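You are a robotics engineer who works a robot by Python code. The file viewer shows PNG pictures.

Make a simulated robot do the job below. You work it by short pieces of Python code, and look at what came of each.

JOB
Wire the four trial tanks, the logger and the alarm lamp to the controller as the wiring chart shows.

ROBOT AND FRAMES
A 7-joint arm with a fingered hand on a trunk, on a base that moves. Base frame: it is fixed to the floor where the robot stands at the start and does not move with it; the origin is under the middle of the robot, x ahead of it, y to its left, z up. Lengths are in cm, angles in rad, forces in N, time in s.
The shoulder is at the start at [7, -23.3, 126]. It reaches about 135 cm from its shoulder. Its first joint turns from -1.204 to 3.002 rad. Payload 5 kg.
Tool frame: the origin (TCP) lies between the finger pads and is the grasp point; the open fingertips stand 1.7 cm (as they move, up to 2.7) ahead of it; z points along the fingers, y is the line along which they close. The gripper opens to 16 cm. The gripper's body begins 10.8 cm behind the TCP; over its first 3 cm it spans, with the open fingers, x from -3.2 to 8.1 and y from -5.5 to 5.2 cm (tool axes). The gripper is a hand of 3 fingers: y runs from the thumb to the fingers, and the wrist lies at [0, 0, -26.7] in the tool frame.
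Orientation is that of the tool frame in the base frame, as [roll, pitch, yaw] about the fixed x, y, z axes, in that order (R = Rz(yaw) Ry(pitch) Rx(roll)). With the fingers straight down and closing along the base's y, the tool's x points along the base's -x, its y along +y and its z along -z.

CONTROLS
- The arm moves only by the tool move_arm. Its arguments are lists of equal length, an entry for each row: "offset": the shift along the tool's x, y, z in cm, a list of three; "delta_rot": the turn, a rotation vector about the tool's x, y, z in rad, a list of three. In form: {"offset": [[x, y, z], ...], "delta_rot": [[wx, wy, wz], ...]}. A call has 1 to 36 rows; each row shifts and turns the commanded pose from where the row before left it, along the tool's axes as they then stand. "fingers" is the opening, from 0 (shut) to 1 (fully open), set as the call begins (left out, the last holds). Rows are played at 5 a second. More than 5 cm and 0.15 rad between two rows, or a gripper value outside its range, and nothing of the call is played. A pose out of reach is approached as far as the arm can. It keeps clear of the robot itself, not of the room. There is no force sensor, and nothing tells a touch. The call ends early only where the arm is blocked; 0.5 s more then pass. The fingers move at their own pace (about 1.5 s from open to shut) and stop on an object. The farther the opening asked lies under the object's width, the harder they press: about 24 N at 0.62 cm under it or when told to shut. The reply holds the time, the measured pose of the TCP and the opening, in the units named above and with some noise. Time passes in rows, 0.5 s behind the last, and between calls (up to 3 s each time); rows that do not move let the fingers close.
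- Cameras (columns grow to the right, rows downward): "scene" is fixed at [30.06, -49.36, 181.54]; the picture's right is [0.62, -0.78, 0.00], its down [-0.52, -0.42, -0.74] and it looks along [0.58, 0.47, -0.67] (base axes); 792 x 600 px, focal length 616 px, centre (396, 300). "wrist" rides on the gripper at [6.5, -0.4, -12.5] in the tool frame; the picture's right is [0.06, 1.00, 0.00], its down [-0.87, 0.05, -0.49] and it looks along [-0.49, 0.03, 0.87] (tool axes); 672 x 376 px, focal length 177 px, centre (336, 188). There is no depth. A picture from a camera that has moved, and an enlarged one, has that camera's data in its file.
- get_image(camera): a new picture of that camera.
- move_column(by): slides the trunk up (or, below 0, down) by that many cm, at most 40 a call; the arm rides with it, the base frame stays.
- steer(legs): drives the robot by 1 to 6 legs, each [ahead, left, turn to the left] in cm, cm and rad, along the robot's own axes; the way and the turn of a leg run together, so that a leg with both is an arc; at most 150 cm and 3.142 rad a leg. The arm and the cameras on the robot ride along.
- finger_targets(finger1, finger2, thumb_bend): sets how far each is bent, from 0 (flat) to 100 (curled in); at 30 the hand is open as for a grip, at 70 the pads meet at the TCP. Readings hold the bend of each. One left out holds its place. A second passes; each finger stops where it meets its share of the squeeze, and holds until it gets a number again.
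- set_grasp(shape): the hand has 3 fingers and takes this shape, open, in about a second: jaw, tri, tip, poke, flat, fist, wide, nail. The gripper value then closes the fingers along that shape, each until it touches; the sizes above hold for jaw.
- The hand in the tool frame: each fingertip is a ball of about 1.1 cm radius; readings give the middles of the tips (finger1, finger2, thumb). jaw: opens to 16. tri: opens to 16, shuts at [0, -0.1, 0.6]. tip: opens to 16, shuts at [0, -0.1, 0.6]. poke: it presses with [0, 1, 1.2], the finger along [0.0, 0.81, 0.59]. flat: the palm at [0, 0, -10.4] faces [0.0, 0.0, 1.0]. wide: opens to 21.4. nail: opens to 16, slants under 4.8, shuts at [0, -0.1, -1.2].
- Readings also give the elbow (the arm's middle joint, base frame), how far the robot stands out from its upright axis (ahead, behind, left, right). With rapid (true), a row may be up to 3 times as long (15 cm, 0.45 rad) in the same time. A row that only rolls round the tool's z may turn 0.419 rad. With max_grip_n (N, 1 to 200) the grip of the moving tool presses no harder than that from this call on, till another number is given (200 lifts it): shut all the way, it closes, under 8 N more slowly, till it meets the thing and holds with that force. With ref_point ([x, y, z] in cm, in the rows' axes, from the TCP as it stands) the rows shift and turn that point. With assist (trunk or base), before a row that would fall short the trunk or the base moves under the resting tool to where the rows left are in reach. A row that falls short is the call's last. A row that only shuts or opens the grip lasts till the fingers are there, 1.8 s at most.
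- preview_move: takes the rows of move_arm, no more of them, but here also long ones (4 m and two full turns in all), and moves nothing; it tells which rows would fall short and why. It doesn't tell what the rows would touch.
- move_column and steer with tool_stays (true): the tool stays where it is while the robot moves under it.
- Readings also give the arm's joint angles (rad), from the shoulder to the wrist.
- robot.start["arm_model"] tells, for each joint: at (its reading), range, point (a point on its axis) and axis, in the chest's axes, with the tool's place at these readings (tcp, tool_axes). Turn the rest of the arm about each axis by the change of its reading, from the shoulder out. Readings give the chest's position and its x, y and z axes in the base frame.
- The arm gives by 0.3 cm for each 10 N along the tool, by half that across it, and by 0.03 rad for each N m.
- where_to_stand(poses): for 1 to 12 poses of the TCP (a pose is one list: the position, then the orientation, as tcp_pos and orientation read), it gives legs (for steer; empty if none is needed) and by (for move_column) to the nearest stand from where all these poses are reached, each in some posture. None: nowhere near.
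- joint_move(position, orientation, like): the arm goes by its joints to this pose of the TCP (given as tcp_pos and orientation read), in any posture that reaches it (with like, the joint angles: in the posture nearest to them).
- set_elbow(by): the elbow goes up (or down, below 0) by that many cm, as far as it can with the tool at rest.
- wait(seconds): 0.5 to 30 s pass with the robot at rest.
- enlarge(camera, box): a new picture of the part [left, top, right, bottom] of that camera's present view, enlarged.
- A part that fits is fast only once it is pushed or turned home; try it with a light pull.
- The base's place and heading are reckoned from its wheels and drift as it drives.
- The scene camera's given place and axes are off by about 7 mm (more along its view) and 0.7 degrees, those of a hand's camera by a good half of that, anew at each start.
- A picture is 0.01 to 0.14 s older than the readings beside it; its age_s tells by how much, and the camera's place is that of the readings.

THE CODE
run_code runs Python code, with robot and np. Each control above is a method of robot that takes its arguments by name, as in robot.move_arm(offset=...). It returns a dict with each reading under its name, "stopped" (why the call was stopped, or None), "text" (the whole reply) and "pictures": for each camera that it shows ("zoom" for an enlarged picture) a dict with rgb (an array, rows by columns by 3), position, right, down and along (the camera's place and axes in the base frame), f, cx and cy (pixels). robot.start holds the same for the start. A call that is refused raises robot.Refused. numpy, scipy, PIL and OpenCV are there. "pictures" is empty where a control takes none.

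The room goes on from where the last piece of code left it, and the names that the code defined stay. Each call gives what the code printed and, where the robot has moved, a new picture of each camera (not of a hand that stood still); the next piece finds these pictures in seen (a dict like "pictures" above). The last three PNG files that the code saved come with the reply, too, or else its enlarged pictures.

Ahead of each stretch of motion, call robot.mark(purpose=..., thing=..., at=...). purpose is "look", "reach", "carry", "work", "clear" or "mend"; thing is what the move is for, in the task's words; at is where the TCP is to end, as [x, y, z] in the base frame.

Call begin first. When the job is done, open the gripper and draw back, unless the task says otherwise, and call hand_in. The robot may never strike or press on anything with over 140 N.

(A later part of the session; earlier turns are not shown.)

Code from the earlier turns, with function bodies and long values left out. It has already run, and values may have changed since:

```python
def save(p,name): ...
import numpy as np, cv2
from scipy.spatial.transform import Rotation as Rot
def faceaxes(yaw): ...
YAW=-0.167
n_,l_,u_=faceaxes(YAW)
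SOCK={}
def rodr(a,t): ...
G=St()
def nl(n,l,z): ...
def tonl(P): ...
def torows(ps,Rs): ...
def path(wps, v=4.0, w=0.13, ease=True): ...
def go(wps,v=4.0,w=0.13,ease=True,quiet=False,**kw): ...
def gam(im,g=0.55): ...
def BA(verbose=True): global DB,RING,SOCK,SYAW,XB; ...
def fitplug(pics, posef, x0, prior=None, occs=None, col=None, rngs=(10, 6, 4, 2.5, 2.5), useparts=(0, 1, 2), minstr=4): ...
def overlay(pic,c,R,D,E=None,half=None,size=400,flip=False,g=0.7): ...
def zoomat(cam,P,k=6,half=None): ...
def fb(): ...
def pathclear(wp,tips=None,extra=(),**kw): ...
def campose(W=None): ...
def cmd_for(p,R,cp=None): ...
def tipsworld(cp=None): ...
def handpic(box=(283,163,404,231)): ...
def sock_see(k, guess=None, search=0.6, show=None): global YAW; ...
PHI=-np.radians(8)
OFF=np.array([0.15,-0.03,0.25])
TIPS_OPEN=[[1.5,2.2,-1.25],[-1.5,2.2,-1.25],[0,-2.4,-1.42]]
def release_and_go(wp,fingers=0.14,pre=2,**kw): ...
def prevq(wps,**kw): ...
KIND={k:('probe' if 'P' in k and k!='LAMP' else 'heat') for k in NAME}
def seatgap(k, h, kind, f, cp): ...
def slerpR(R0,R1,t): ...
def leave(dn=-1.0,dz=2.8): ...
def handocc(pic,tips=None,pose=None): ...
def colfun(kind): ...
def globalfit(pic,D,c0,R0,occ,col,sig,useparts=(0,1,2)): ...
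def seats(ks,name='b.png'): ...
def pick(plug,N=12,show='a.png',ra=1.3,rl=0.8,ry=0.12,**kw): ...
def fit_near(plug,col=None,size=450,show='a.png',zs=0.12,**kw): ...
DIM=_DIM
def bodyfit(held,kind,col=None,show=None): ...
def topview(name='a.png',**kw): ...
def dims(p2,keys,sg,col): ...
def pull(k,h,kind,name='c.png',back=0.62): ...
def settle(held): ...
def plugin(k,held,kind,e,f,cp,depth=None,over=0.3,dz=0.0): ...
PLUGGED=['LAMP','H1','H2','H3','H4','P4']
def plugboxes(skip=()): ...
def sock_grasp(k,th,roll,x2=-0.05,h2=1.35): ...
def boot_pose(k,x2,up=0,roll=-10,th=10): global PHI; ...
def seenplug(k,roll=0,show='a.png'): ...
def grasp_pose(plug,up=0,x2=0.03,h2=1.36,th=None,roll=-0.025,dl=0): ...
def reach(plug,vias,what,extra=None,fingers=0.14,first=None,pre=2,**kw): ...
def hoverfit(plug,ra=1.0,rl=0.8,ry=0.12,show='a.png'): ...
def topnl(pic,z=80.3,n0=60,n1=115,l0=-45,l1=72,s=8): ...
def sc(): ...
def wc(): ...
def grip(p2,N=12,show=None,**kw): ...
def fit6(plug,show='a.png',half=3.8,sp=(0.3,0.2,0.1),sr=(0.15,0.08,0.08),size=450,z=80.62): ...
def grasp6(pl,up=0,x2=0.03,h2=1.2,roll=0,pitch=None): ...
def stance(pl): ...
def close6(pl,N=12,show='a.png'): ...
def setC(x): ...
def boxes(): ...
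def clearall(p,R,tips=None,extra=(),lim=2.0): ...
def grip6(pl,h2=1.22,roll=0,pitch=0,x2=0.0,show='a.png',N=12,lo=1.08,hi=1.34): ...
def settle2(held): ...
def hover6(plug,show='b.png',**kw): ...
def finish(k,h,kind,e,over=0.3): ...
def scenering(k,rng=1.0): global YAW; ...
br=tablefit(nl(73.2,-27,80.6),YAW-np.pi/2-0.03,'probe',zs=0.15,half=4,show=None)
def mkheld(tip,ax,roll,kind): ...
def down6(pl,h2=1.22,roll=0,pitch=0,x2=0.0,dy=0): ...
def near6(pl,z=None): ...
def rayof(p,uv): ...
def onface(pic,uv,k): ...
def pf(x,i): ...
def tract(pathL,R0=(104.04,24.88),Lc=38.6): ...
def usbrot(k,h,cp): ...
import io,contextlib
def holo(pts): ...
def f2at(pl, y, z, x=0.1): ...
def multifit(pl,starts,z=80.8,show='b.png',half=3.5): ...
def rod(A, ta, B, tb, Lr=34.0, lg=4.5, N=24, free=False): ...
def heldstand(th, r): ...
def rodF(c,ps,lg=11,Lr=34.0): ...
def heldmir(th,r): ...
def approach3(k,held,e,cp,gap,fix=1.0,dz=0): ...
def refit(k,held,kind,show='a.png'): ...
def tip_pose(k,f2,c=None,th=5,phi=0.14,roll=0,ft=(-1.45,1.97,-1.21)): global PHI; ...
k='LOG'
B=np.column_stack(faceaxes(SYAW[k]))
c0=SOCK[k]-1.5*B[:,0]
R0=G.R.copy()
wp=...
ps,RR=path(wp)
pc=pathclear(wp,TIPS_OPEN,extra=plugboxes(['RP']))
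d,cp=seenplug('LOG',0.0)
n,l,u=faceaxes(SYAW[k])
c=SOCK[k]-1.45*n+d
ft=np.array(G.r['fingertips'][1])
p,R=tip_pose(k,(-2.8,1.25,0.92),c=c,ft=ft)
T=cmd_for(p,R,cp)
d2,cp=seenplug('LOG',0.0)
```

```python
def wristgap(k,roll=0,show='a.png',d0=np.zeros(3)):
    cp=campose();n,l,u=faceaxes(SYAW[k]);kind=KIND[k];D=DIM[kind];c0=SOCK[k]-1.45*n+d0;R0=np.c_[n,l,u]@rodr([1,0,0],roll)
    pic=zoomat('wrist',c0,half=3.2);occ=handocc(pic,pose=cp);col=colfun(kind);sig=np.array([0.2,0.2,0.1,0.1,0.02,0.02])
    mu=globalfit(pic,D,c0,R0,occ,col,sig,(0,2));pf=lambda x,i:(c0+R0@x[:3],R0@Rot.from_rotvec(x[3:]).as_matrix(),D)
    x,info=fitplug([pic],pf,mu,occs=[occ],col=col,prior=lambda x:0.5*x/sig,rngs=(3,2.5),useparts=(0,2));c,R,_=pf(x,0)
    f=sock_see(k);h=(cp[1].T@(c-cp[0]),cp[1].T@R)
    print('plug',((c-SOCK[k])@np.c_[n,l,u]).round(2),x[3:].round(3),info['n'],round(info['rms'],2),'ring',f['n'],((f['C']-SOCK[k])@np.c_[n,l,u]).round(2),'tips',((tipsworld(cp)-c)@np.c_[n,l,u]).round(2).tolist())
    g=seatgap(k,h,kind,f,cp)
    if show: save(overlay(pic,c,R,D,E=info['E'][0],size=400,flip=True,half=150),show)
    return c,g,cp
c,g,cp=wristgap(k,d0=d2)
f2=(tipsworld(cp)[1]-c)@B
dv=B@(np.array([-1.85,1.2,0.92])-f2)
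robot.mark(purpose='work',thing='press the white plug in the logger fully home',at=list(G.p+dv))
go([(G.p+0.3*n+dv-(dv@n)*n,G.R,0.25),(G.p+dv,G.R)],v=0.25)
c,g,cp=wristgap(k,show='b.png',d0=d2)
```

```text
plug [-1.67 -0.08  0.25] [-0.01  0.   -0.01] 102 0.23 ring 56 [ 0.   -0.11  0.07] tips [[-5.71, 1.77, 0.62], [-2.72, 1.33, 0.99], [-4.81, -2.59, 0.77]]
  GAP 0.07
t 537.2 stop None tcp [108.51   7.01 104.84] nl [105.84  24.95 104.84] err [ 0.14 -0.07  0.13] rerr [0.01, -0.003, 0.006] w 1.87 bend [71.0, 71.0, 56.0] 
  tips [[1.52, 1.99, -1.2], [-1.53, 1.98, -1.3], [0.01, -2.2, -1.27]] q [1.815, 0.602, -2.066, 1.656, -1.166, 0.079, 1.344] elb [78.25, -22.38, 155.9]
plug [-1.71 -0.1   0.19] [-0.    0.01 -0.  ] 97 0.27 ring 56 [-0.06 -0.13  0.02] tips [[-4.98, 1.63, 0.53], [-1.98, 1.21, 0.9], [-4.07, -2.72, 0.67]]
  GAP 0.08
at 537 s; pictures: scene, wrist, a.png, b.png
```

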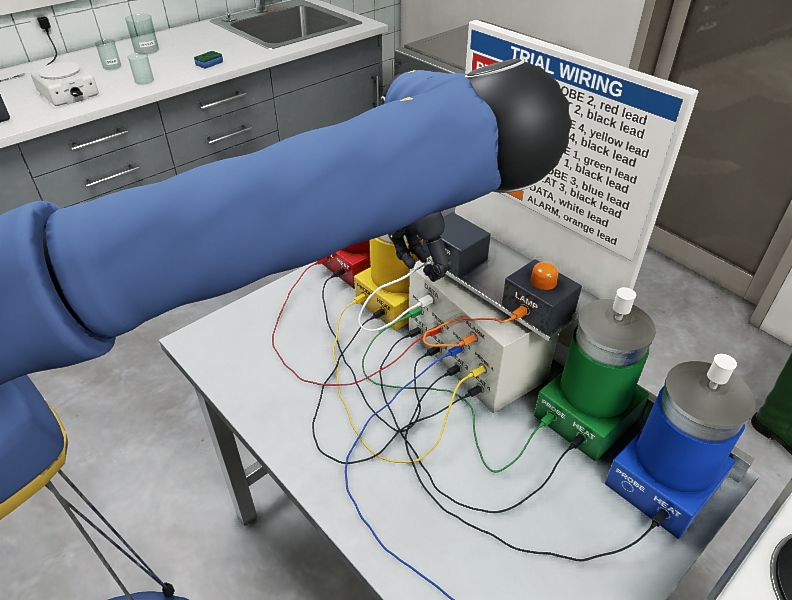

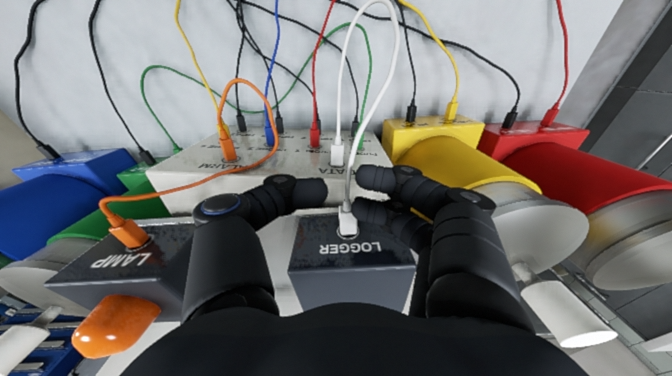

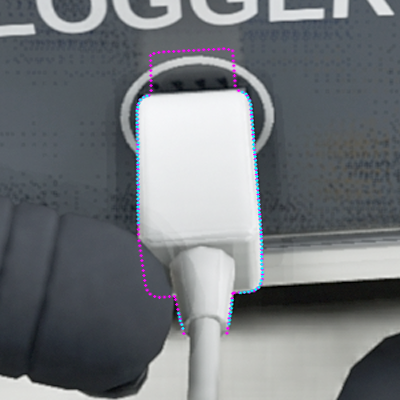

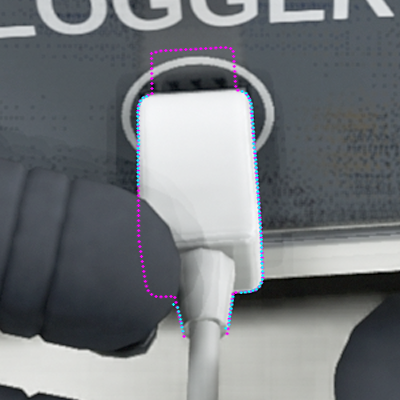

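```python
go([(G.p+0.35*n,G.R)],v=0.18)
c,g,cp=wristgap(k,show='b.png',d0=d2)
print(tonl(cp[0]),tonl(G.p))
```

```text
t 538.1 stop None tcp [108.58   6.97 104.93] nl [105.91  24.92 104.93] err [-0.13 -0.05  0.22] rerr [0.01, -0.003, 0.009] w 1.89 bend [71.0, 71.0, 56.0] 
  tips [[1.52, 1.99, -1.2], [-1.53, 1.98, -1.3], [0.01, -2.2, -1.27]] q [1.813, 0.6, -2.066, 1.649, -1.164, 0.082, 1.337] elb [78.39, -22.3, 155.56]
plug [-1.71 -0.07  0.32] [0.   0.01 0.  ] 96 0.25 ring 56 [-0.08 -0.09  0.15] tips [[-4.85, 1.69, 0.56], [-1.85, 1.28, 0.93], [-3.92, -2.66, 0.71]]
  GAP 0.05
[105.8   25.01 105.04] [106.03  25.   104.71]
at 538 s; pictures: scene, wrist, b.png
```

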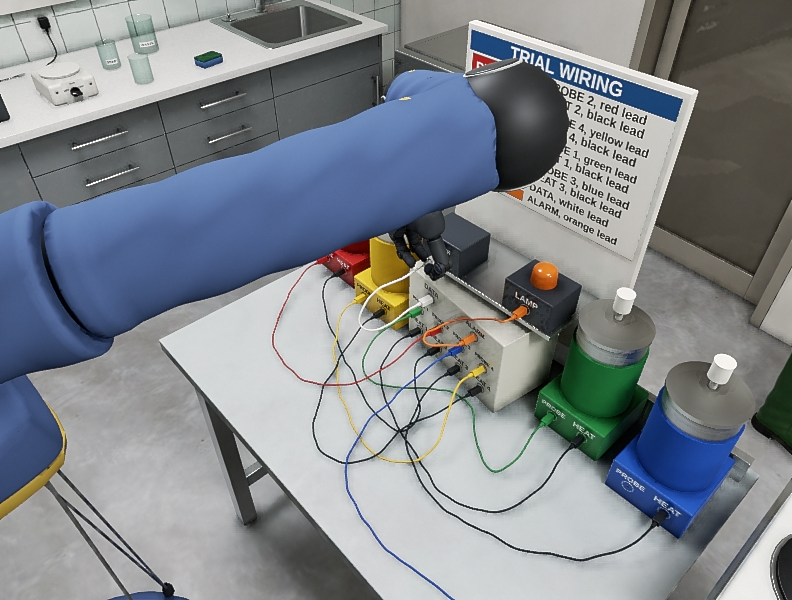

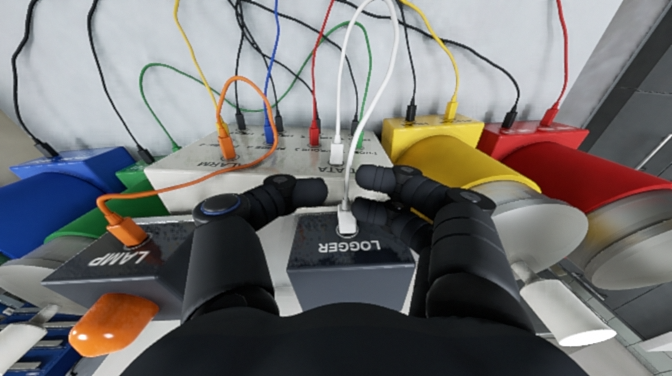

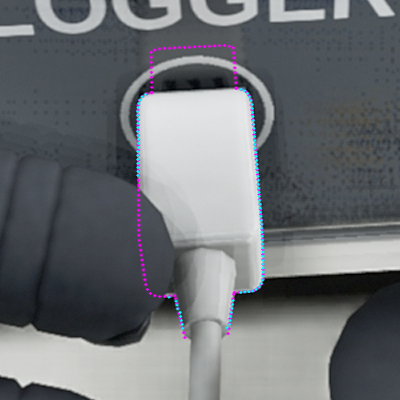

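```python
def gapn(k,N=3,**kw):
    gs=[]
    for i in range(N):
        with contextlib.redirect_stdout(io.StringIO()) as s: c,g,cp=wristgap(k,**kw)
        gs.append(round(g,3))
    print(s.getvalue().splitlines()[0]);print('gaps',gs,'cam-cmd',tonl(cp[0])-tonl(G.p));return c,np.mean(gs),cp
gapn(k,d0=d2,show='a.png')
go([(G.p+0.22*n,G.R)],v=0.15)
c,g,cp=gapn(k,d0=d2,show='b.png')
```

```text
plug [-1.72 -0.07  0.32] [0.   0.01 0.  ] 97 0.24 ring 56 [-0.08 -0.09  0.15] tips [[-4.85, 1.69, 0.55], [-1.85, 1.28, 0.93], [-3.92, -2.66, 0.7]]
gaps [np.float64(0.056), np.float64(0.054), np.float64(0.054)] cam-cmd [-0.24  0.02  0.33]
t 538.6 stop None tcp [108.62   7.02 104.91] nl [105.94  24.98 104.91] err [-0.31  0.03  0.2 ] rerr [0.01, -0.002, 0.01] w 1.92 bend [71.0, 71.0, 56.0] 
  tips [[1.52, 1.99, -1.2], [-1.53, 1.98, -1.3], [0.01, -2.2, -1.27]] q [1.812, 0.599, -2.066, 1.646, -1.164, 0.082, 1.332] elb [78.39, -22.47, 155.51]
plug [-1.71 -0.07  0.34] [-0.    0.01 -0.  ] 97 0.23 ring 56 [-0.09 -0.08  0.15] tips [[-4.82, 1.74, 0.51], [-1.82, 1.33, 0.89], [-3.88, -2.61, 0.66]]
gaps [np.float64(0.037), np.float64(0.036), np.float64(0.038)] cam-cmd [-0.42  0.07  0.31]
at 539 s; pictures: scene, wrist, a.png, b.png
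```

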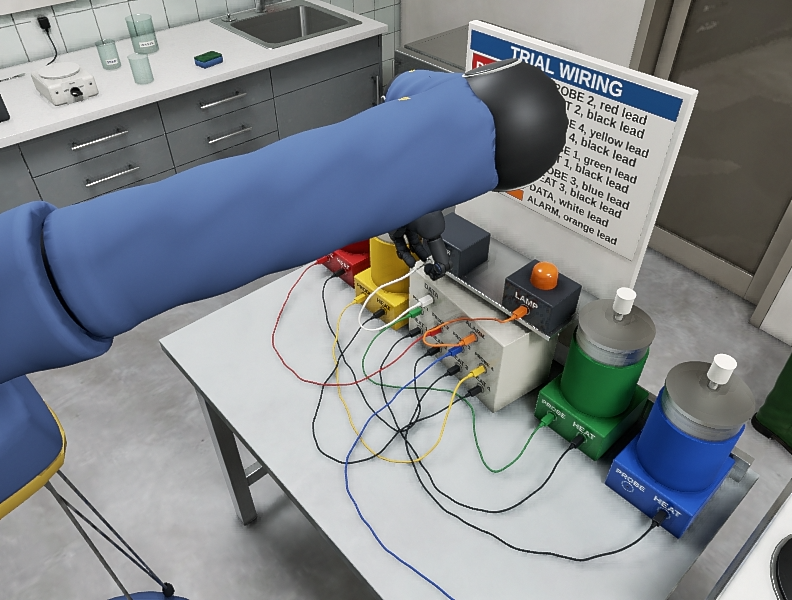

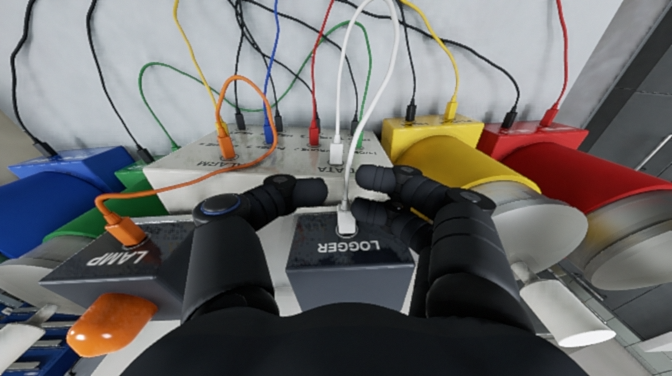

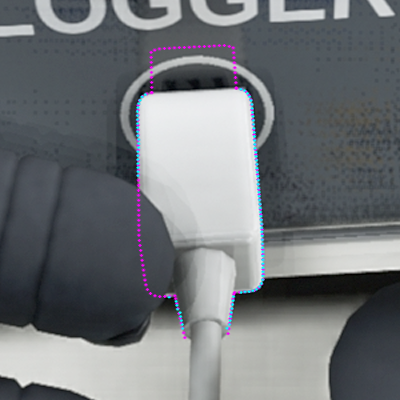

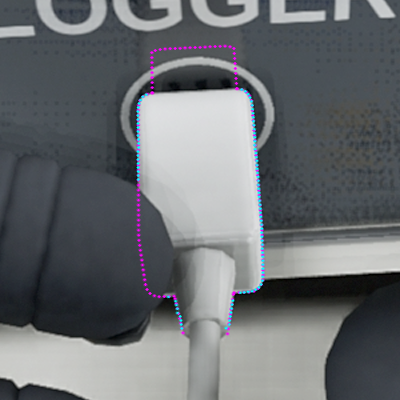

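```python
robot.mark(purpose='clear',thing='white plug in the logger',at=list(G.p-1.1*n+0.15*l+0.3*u))
go([(G.p-1.1*n+0.15*l+0.3*u,G.R)],v=0.6)
c,g,cp=gapn(k,d0=d2,show='b.png')
```

```text
t 539.8 stop None tcp [107.96   7.24 105.2 ] nl [105.25  25.08 105.2 ] err [ 0.09 -0.08  0.19] rerr [0.003, 0.003, 0.003] w 1.88 bend [71.0, 70.0, 56.0] 
  tips [[1.52, 1.99, -1.2], [-1.44, 2.05, -1.09], [0.01, -2.2, -1.27]] q [1.819, 0.6, -2.061, 1.667, -1.178, 0.08, 1.356] elb [78.42, -22.51, 155.6]
plug [-1.59  0.01  0.19] [0.   0.02 0.  ] 104 0.24 ring 57 [ 0.07  0.01 -0.03] tips [[-5.43, 1.79, 0.82], [-2.5, 1.44, 0.97], [-4.53, -2.57, 0.98]]
gaps [np.float64(0.031), np.float64(0.03), np.float64(0.03)] cam-cmd [0.17 0.03 0.17]
at 540 s; pictures: scene, wrist, b.png
```

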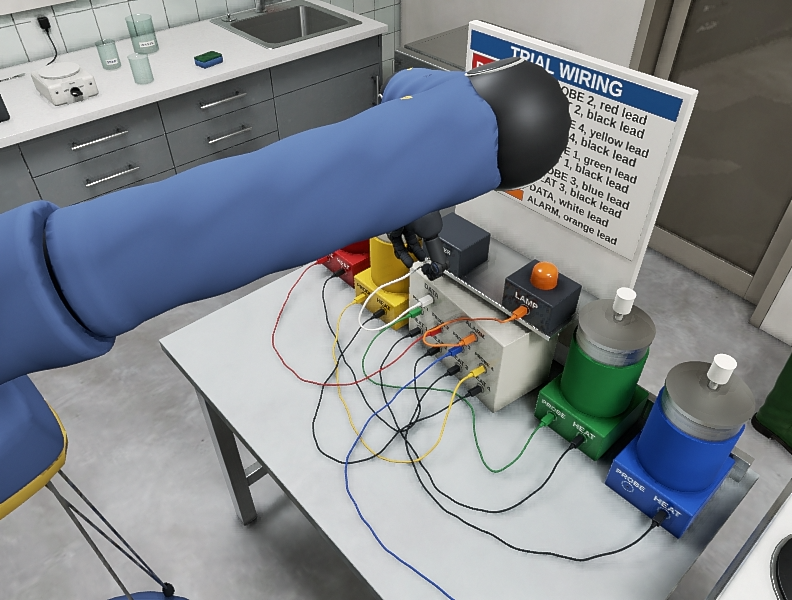

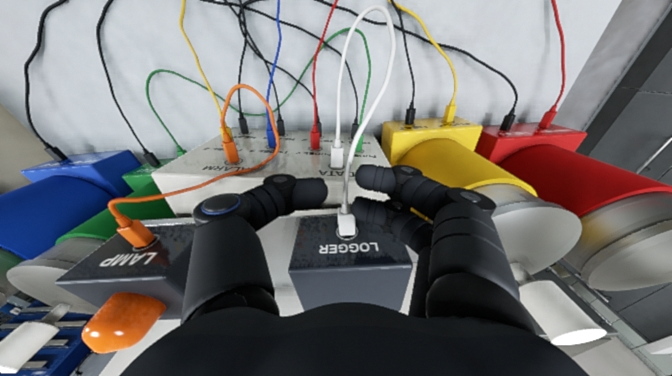

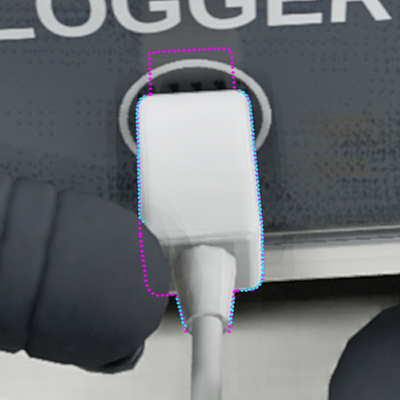

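```python
f2=(tipsworld(cp)[1]-c)@B
dv=B@(np.array([-1.38,1.27,0.66])-f2)
robot.mark(purpose='work',thing='press the white plug in the logger fully home',at=list(G.p+dv))
pb=G.p+dv-1.1*n
go([(G.p+0.25*n+dv-(dv@n)*n,G.R,0.25),(G.p+dv,G.R)],v=0.22)
c,g,cp=gapn(k,d0=d2,show='b.png')
```

```text
t 541.6 stop None tcp [108.61   7.   104.93] nl [105.94  24.96 104.93] err [-0.33  0.03  0.23] rerr [0.004, 0.003, 0.013] w 1.98 bend [71.0, 71.0, 56.0] 
  tips [[1.52, 1.99, -1.2], [-1.5, 2.02, -1.16], [0.01, -2.2, -1.27]] q [1.81, 0.593, -2.063, 1.639, -1.175, 0.087, 1.33] elb [78.69, -21.98, 155.36]
plug [-1.48  0.1   0.31] [0.01 0.04 0.  ] 97 0.22 ring 56 [0.13 0.09 0.06] tips [[-4.82, 1.72, 0.47], [-1.83, 1.35, 0.69], [-3.89, -2.63, 0.64]]
gaps [np.float64(-0.005), np.float64(-0.005), np.float64(-0.003)] cam-cmd [-0.22  0.22  0.25]
at 542 s; pictures: scene, wrist, b.png
```

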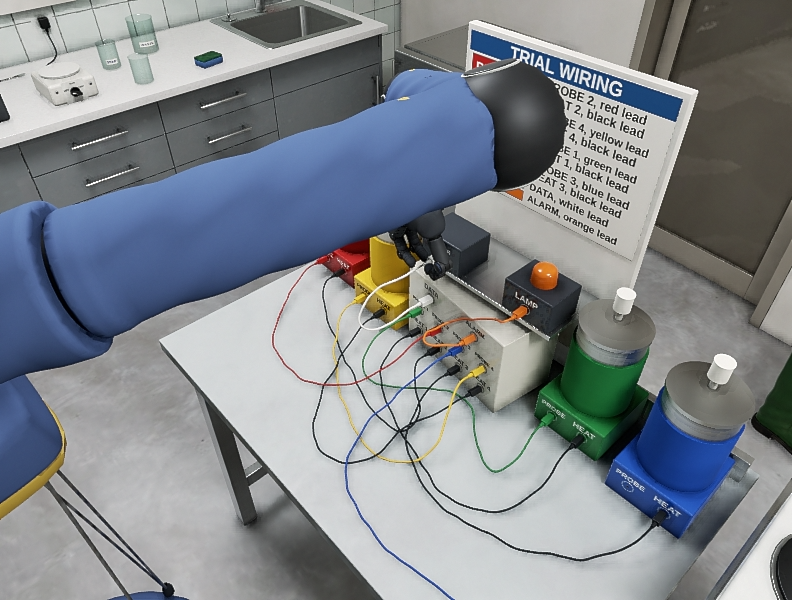

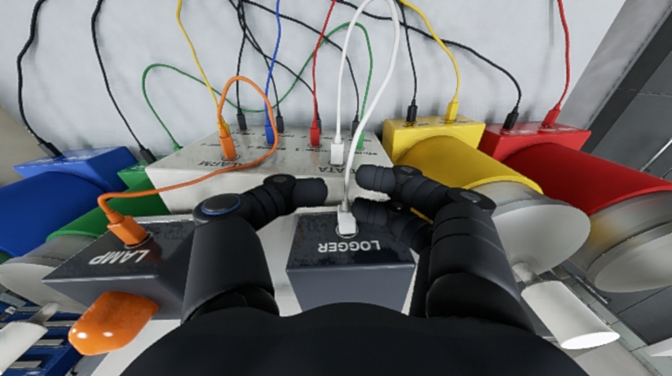

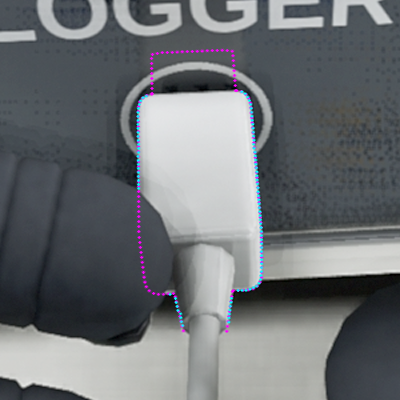

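```python
k='RP';kind='probe';n,l,u=faceaxes(SYAW[k]);B=np.c_[n,l,u];print(DIM['probe'])
pe,Re=tip_pose(k,(-1.5,1.38,0.42));print(clearall(pe,Re,TIPS_OPEN,extra=plugboxes(['RP']),lim=4))
p,R=tip_pose(k,(-3.0,1.6,2.6));R0=G.R.copy()
wp=[(G.p-1.1*n_+0.1*l_+0.3*u_,R0,1.0),(G.p-1.6*n_+0.3*l_+3.2*u_,R0,2),(nl(99,42,107.5),R0),(nl(99.5,59,94),R),(p-OFF+nl(-1.2,0,2.0),R,3),(p-OFF,R,1.5)]
ps,RR=path(wp)
print([(lambda kv:(kv[0],kv[1][0]))(min(clearall(p_,R_,TIPS_OPEN,extra=plugboxes(['LOG']),lim=8.9).items(),key=lambda kv:kv[1][0],default=('-',(9,)))) for p_,R_ in zip(ps,RR)])
pc=pathclear(wp,TIPS_OPEN,extra=plugboxes(['LOG']));print(pc);assert pc[0]>0.5 and prevq(wp)
robot.mark(purpose='mend',thing='press the red plug in the red tank fully home',at=list(pe))
go(wp)
seats(['LOG','DATA','LAMP'],'c.png')
c,g,cp=gapn(k,roll=-0.5,d0=np.array([-0.1,0,0.1]),show='b.png')
```

```text
{'L': 2.8, 'W': 1.28, 'H': 1.28, 'rc': 0.19, 'pl': 1.39, 'pr': 0.17, 'ch': 0.19, 'tr': 0.09, 's0': 0.445, 's1': 0.254, 'sl': 1.2}
{'R': (1.28, [-1.5, 4.8, -2.0]), 'Rcyl': (3.03, [0.0, 0.0, -19.0]), 'RH': (1.58, [0.0, -4.5, -2.0]), 'RHc': (0.63, [0.0, -4.5, -2.0])}
[('log', 1.73), ('log', 2.38), ('log', 2.96), ('log', 3.42), ('log', 4.83), ('Ycyl', 4.45), ('Ycyl', 5.76), ('Ycyl', 6.57), ('Ycyl', 6.68), ('Ycyl', 6.9), ('Rcyl', 8.25), ('Rcyl', 8.09), ('Rcyl', 7.96), ('Rcyl', 7.81), ('Rcyl', 7.63), ('RPc', 5.71), ('RPc', 3.69), ('RPc', 2.3), ('RPc', 1.62), ('RPc', 1.39)]
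(1.39, 'RPc', [-1.5, 2.2, -1.2])
t 546.1 stop None tcp [111.86  45.74  85.14] nl [102.7   63.7   85.14] err [-0.05  0.1   0.14] rerr [0.002, -0.0, 0.008] w 1.96 bend [71.0, 71.0, 56.0] 
  tips [[1.52, 1.99, -1.2], [-1.5, 2.02, -1.16], [0.01, -2.2, -1.27]] q [1.492, -0.077, -2.066, 1.04, -1.082, 0.08, 1.489] elb [86.29, 14.5, 139.61]
LOG gap 0.05 roll 0.14 pitch -0.002 yaw 0.000 n 63 rms 0.44
DATA gap 0.03 roll 0.00 pitch -0.014 yaw 0.013 n 67 rms 0.28
LAMP gap -0.00 roll -0.18 pitch 0.000 yaw 0.002 n 74 rms 0.41
plug [-1.38 -0.02 -0.15] [-0.01  0.   -0.  ] 132 0.38 ring 64 [-0.06 -0.02  0.05] tips [[-6.33, 2.18, 2.43], [-3.34, 1.81, 2.65], [-5.4, -2.17, 2.57]]
gaps [np.float64(0.124), np.float64(0.127), np.float64(0.126)] cam-cmd [-0.11  0.13  0.19]
at 546 s; pictures: scene, wrist, c.png, b.png
```

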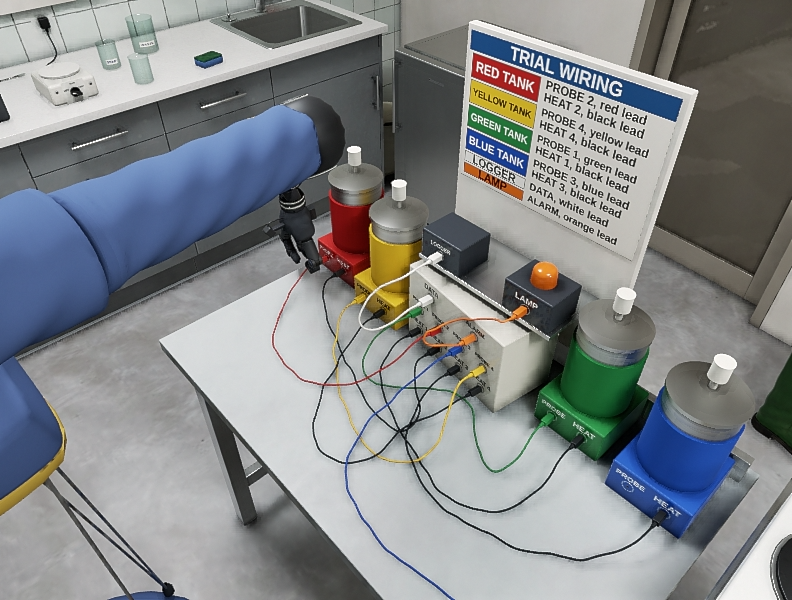

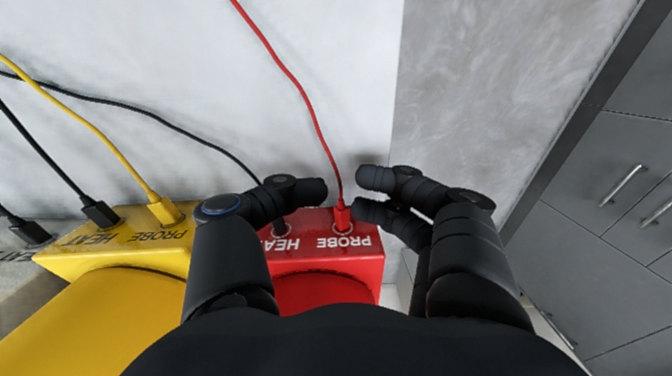

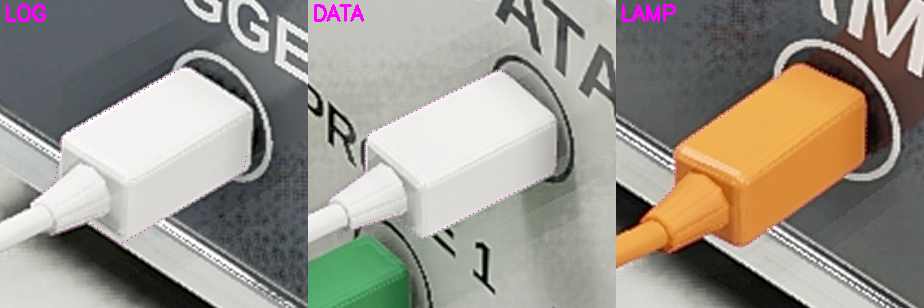

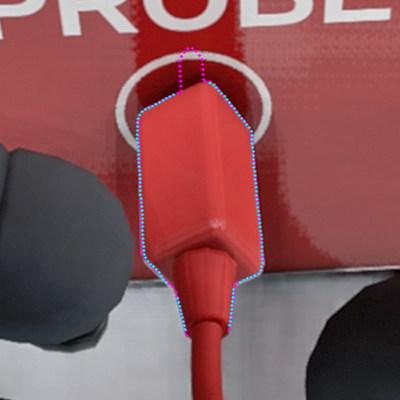

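```python
c=SOCK[k]+B@[-1.52,-0.02,-0.03];ft=np.array(G.r['fingertips'][1])
p,R=tip_pose(k,(-2.6,1.48,0.45),c=c,ft=ft,roll=-4);T=cmd_for(p,R,cp)
print(clearall(p+1.2*n,R,G.r['fingertips'],extra=plugboxes(['RP']),lim=3))
go([(T[0]+0.9*u-0.15*n+0.1*l,T[1],0.9),(T[0],T[1],0.6)])
c,g,cp=gapn(k,roll=-0.5,d0=np.array([-0.1,0,0.0]),show='b.png')
```

```text
{'R': (1.27, [-1.5, 4.7, -1.9]), 'Rcyl': (3.0, [0.0, 0.0, -19.0]), 'RH': (1.72, [0.0, -4.3, -1.8]), 'RHc': (1.0, [0.0, -4.3, -1.8])}
t 547.3 stop None tcp [112.43  45.32  83.29] nl [103.33  63.38  83.29] err [0.02 0.18 0.24] rerr [0.003, -0.003, 0.006] w 1.96 bend [71.0, 71.0, 56.0] 
  tips [[1.52, 1.99, -1.2], [-1.5, 2.02, -1.16], [0.01, -2.2, -1.27]] q [1.482, -0.141, -2.128, 0.948, -1.112, 0.124, 1.482] elb [85.89, 18.06, 138.74]
plug [-1.29 -0.05 -0.19] [-0.03 -0.01 -0.01] 119 0.35 ring 65 [-0.03 -0.04  0.04] tips [[-5.81, 1.9, 0.54], [-2.83, 1.52, 0.79], [-4.93, -2.44, 0.99]]
gaps [np.float64(0.101), np.float64(0.103), np.float64(0.094)] cam-cmd [-0.11  0.15  0.38]
at 547 s; pictures: scene, wrist, b.png
```

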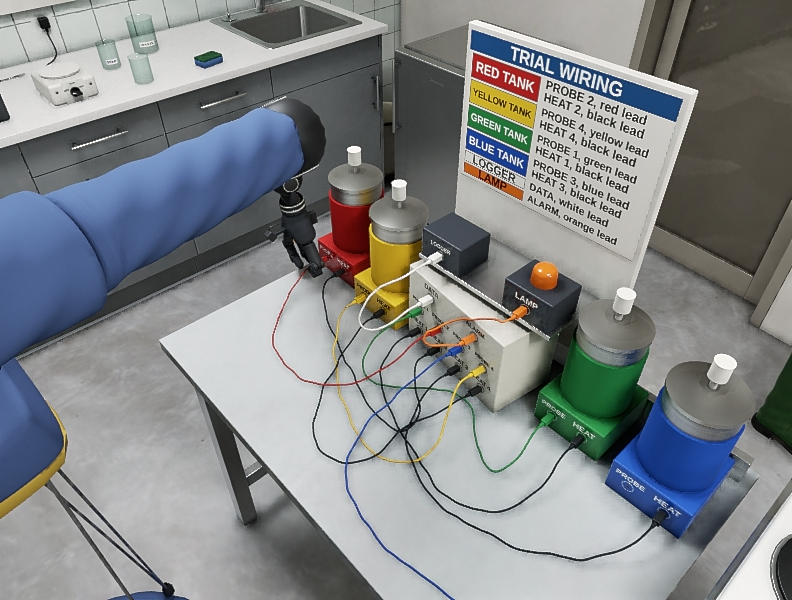

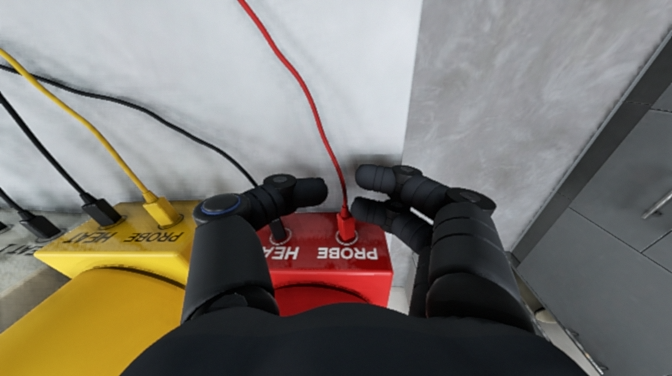

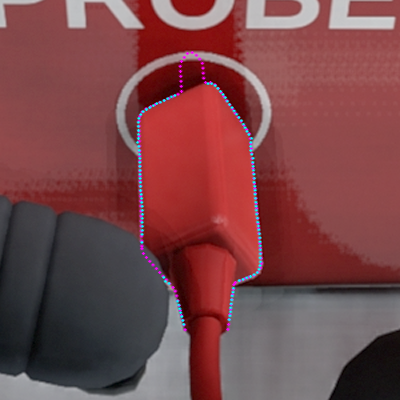

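```python
c=SOCK[k]+B@[-1.52,-0.04,0.0];f2=(tipsworld(cp)[1]-c)@B;print(f2)
dv=B@(np.array([-1.33,1.31,0.42])-f2)
robot.mark(purpose='work',thing='press the red plug in the red tank fully home',at=list(G.p+dv))
go([(G.p+0.3*n+dv-(dv@n)*n,G.R,0.25),(G.p+dv,G.R)],v=0.22)
c,g,cp=gapn(k,roll=-0.5,d0=np.array([-0.05,0,0.0]),show='b.png')
```

```text
[-2.6   1.51  0.61]
t 549.4 stop None tcp [113.57  45.09  83.13] nl [104.49  63.34  83.13] err [-0.06  0.36  0.26] rerr [0.004, -0.003, 0.008] w 1.96 bend [71.0, 70.0, 56.0] 
  tips [[1.52, 1.99, -1.2], [-1.56, 2.19, -1.07], [0.01, -2.2, -1.27]] q [1.473, -0.15, -2.135, 0.902, -1.108, 0.141, 1.449] elb [85.56, 18.59, 138.57]
plug [-1.4  -0.17 -0.14] [-0.06 -0.05  0.01] 115 0.32 ring 65 [-0.08 -0.08  0.08] tips [[-4.5, 1.85, 0.32], [-1.42, 1.63, 0.48], [-3.6, -2.49, 0.76]]
gaps [np.float64(0.121), np.float64(0.118), np.float64(0.117)] cam-cmd [-0.17  0.18  0.38]
at 549 s; pictures: scene, wrist, b.png
```

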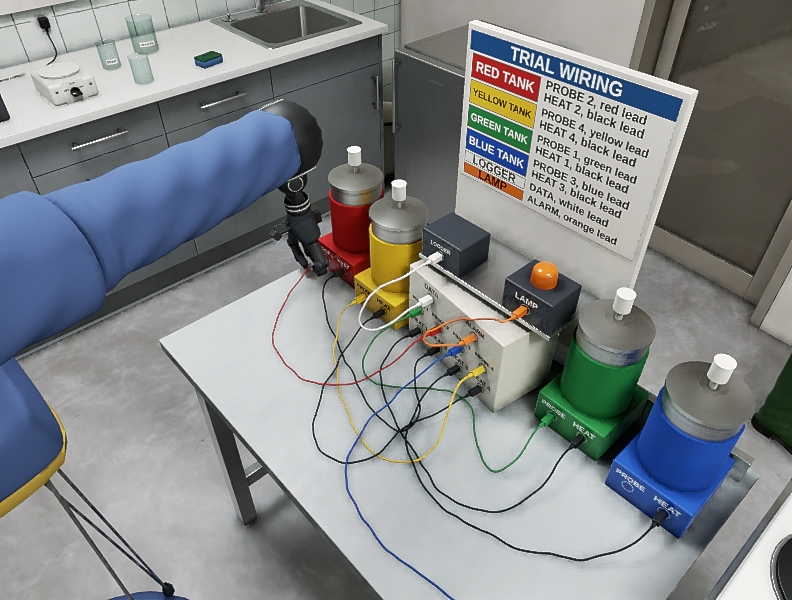

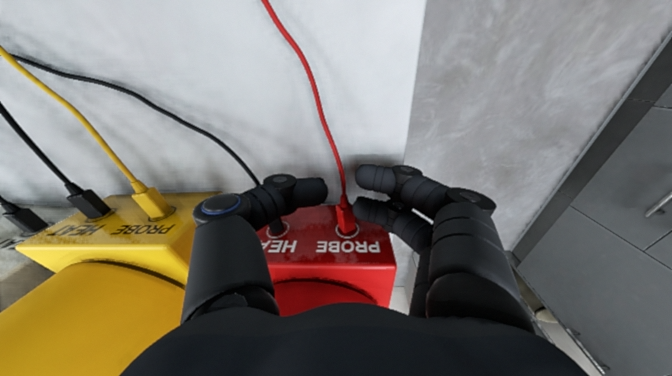

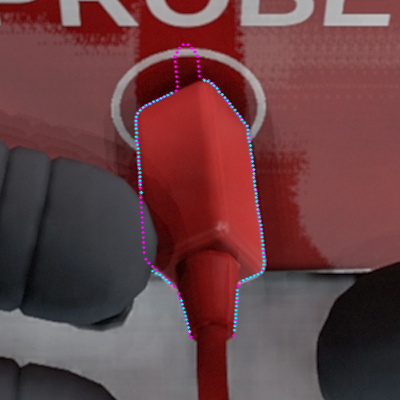

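```python
c=SOCK[k]+B@[-1.52,-0.06,0.0]
ft0=np.array([-1.5,2.02,-1.16]);f2=(cp[0]+cp[1]@ft0-c)@B;print(f2,np.array(G.r['fingertips'][1]))
dv=B@(np.array([-2.35,1.25,1.28])-f2)
robot.mark(purpose='mend',thing='press the red plug in the red tank fully home',at=list(G.p+dv))
go([(G.p-0.8*n+0.15*l+0.3*u,G.R,0.6),(G.p+dv,G.R)],v=0.6)
c_,g,cp=gapn(k,roll=-0.5,d0=np.array([-0.05,0,0.0]),show='b.png')
print((tipsworld(cp)[1]-c)@B)
save(gam(handpic((310,185,385,245))['rgb'],0.6)[::-1,::-1],'a.png')
```

```text
[-1.39  1.37  0.43] [-1.56  2.19 -1.07]
t 550.7 stop None tcp [112.76  44.82  84.09] nl [103.74  62.94  84.09] err [0.09 0.04 0.37] rerr [0.005, -0.001, 0.007] w 1.89 bend [71.0, 71.0, 56.0] 
  tips [[1.52, 1.99, -1.2], [-1.46, 1.98, -1.1], [0.01, -2.2, -1.27]] q [1.487, -0.133, -2.119, 0.951, -1.119, 0.122, 1.473] elb [85.92, 17.28, 139.1]
plug [-1.37  0.01 -0.13] [-0.04 -0.01  0.01] 98 0.25 ring 64 [-0.03  0.06  0.02] tips [[-5.31, 1.58, 1.04], [-2.36, 1.16, 1.23], [-4.42, -2.76, 1.48]]
gaps [np.float64(0.097), np.float64(0.097), np.float64(0.098)] cam-cmd [-0.    0.2   0.26]
[-2.22  1.23  1.1 ]
at 551 s; pictures: scene, wrist, b.png, a.png
```

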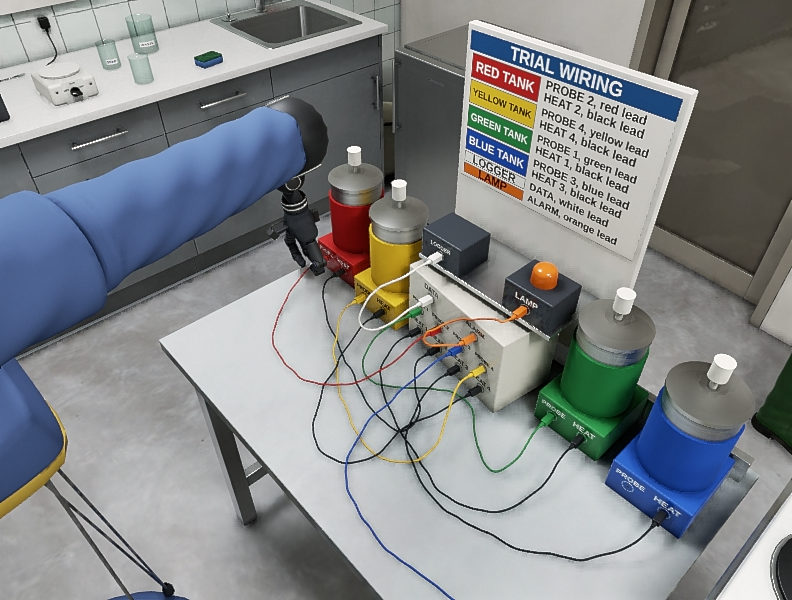

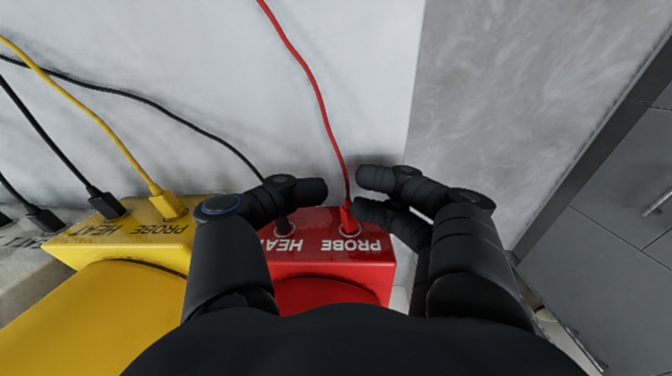

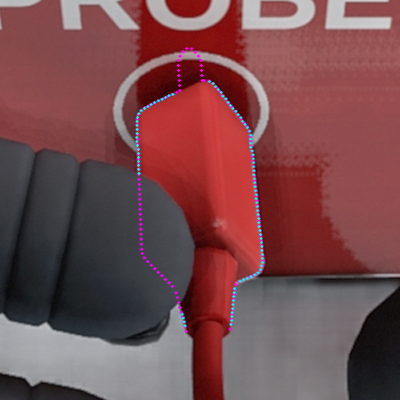

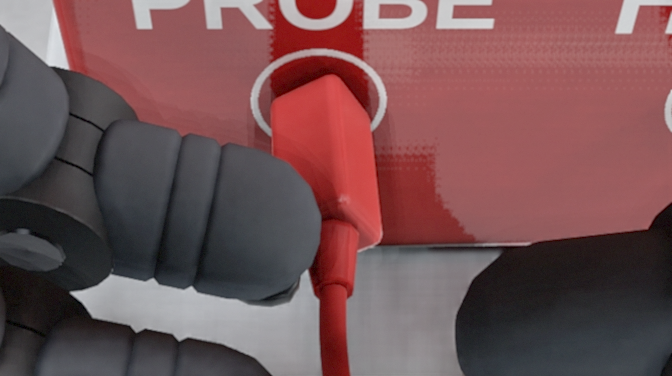

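```python
dv=0.92*n+0.14*u-0.02*l
robot.mark(purpose='work',thing='press the red plug in the red tank fully home',at=list(G.p+dv))
go([(G.p+0.2*n+0.14*u,G.R,0.15),(G.p+dv,G.R)],v=0.2)
c_,g,cp=gapn(k,roll=-0.5,d0=np.array([-0.05,0,0.0]),show='b.png')
print((tipsworld(cp)[1]-c)@B)
save(gam(handpic((310,185,385,245))['rgb'],0.6)[::-1,::-1],'a.png')
```

```text
t 552.8 stop None tcp [113.09  44.99  84.13] nl [104.04  63.16  84.13] err [-0.48  0.39  0.27] rerr [0.005, 0.002, 0.011] w 1.93 bend [71.0, 71.0, 56.0] 
  tips [[1.52, 1.99, -1.2], [-1.54, 1.89, -1.28], [0.01, -2.2, -1.27]] q [1.484, -0.143, -2.122, 0.925, -1.119, 0.138, 1.454] elb [86.03, 17.88, 139.01]
plug [-1.26  0.02  0.09] [-0.03  0.02 -0.01] 98 0.29 ring 63 [-0.08 -0.01  0.25] tips [[-5.1, 1.72, 1.19], [-2.1, 1.23, 1.56], [-4.18, -2.62, 1.63]]
gaps [np.float64(-0.025), np.float64(-0.028), np.float64(-0.019)] cam-cmd [-0.58  0.38  0.48]
[-1.84  1.3   1.65]
at 553 s; pictures: scene, wrist, b.png, a.png
```

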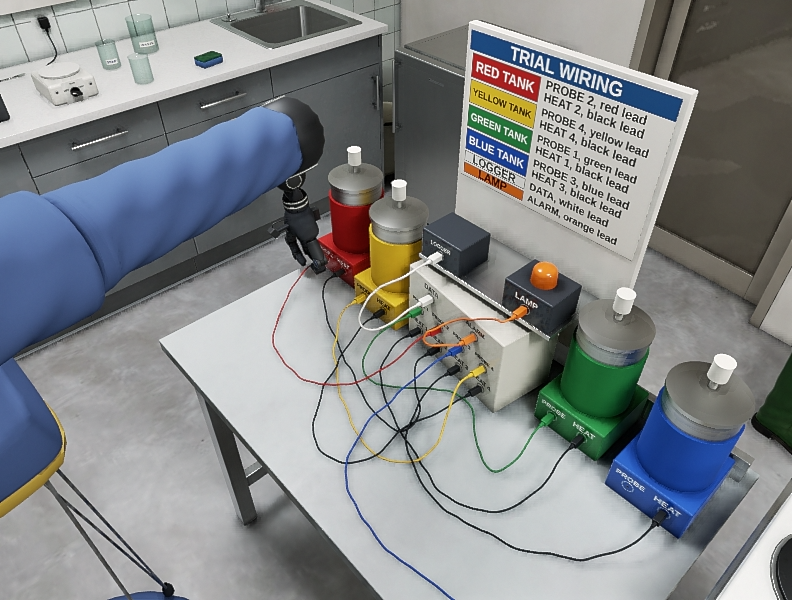

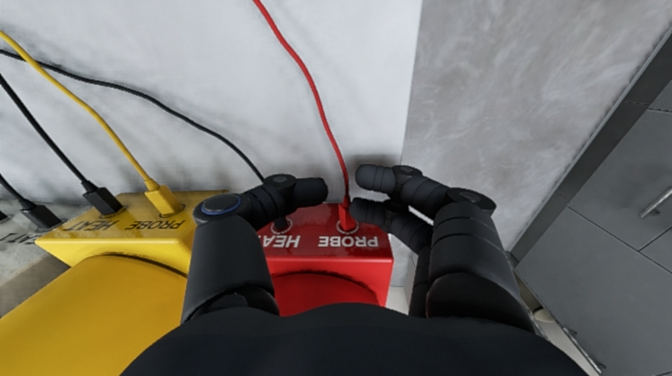

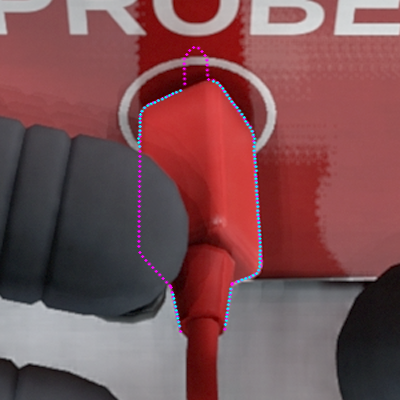

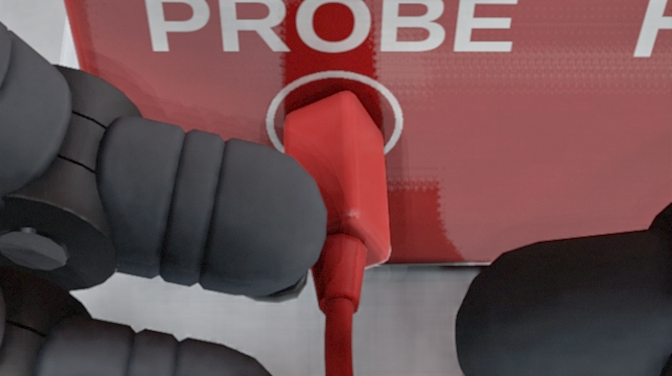

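```python
br2=dict(c=nl(73.7,-28.3,80.55),psi=YAW-np.pi/2,kind='probe');print(tonl(br['c']),br['psi'],br2['psi'])
p,R=grasp_pose(br2,up=3.2);R0=G.R.copy()
wp=[(G.p-1.4*n_+0.3*l_+0.5*u_,R0,1.0),(G.p-2.4*n_+0.5*l_+3.6*u_,R0,2.2),(nl(89,54,92),slerpR(R0,R,0.1)),(nl(77,22,93),slerpR(R0,R,0.5)),(nl(74,-16,91),slerpR(R0,R,0.92)),(p+nl(0,1,3.0),R,3.5),(p-OFF,R,2.0)]
ps,RR=path(wp,v=4.8);print(len(ps))
pc=pathclear(wp,TIPS_OPEN,extra=plugboxes(['RP']),v=4.8);print(pc);assert pc[0]>0.5
off,rot=torows(ps[::2]+[ps[-1]],RR[::2]+[RR[-1]]);print(robot.preview_move(offset=off,delta_rot=rot)['text'][:600])
```

```text
[ 73.06 -27.02  80.59] -1.7841860067129804 -1.7377963267948966
34
(1.01, 'RHc', [0.0, -4.5, -2.0])
every row is in reach
fingertips at the last pose, as now bent (base frame): [[70.5, -37.6, 84.2], [70.3, -40.5, 84.8], [66.3, -39.0, 84.7]]
at 553 s; pictures: scene, wrist
```

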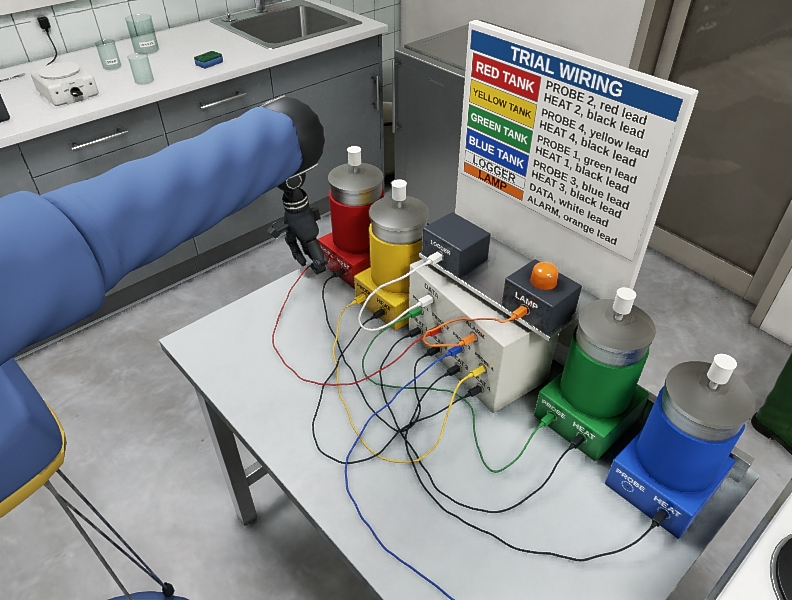

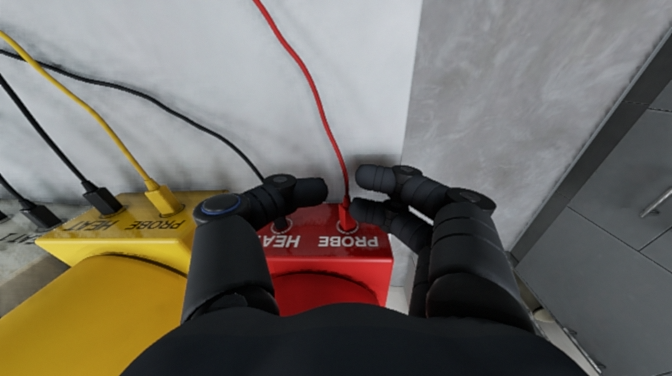

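```python
robot.mark(purpose='reach',thing='blue probe lead',at=list(grasp_pose(br2)[0]))
go(wp,v=4.8)
seats(['RP','RH','YP','YH'],'c.png')
w=wc();save(topnl(w,z=80.9,n0=64,n1=86,l0=-40,l1=-14,s=25),'a.png')
```

```text
t 560.6 stop None tcp [ 68.36 -39.31  83.4 ] nl [ 73.94 -27.4   83.4 ] err [ 0.32 -0.21  0.06] rerr [0.002, -0.001, 0.005] w 1.97 bend [71.0, 71.0, 56.0] 
  tips [[1.52, 1.99, -1.2], [-1.5, 1.99, -1.19], [0.01, -2.2, -1.27]] q [1.599, 1.504, -2.22, 1.932, -1.073, -0.36, 1.984] elb [37.9, -49.15, 143.38]
RP gap 0.05 roll -0.49 pitch 0.004 yaw 0.005 n 58 rms 0.40
RH gap -0.00 roll -0.47 pitch -0.021 yaw 0.019 n 54 rms 0.35
YP gap 0.01 roll -0.18 pitch 0.003 yaw 0.009 n 63 rms 0.33
YH gap 0.03 roll -0.42 pitch -0.009 yaw 0.016 n 62 rms 0.18
at 561 s; pictures: scene, wrist, c.png, a.png
```

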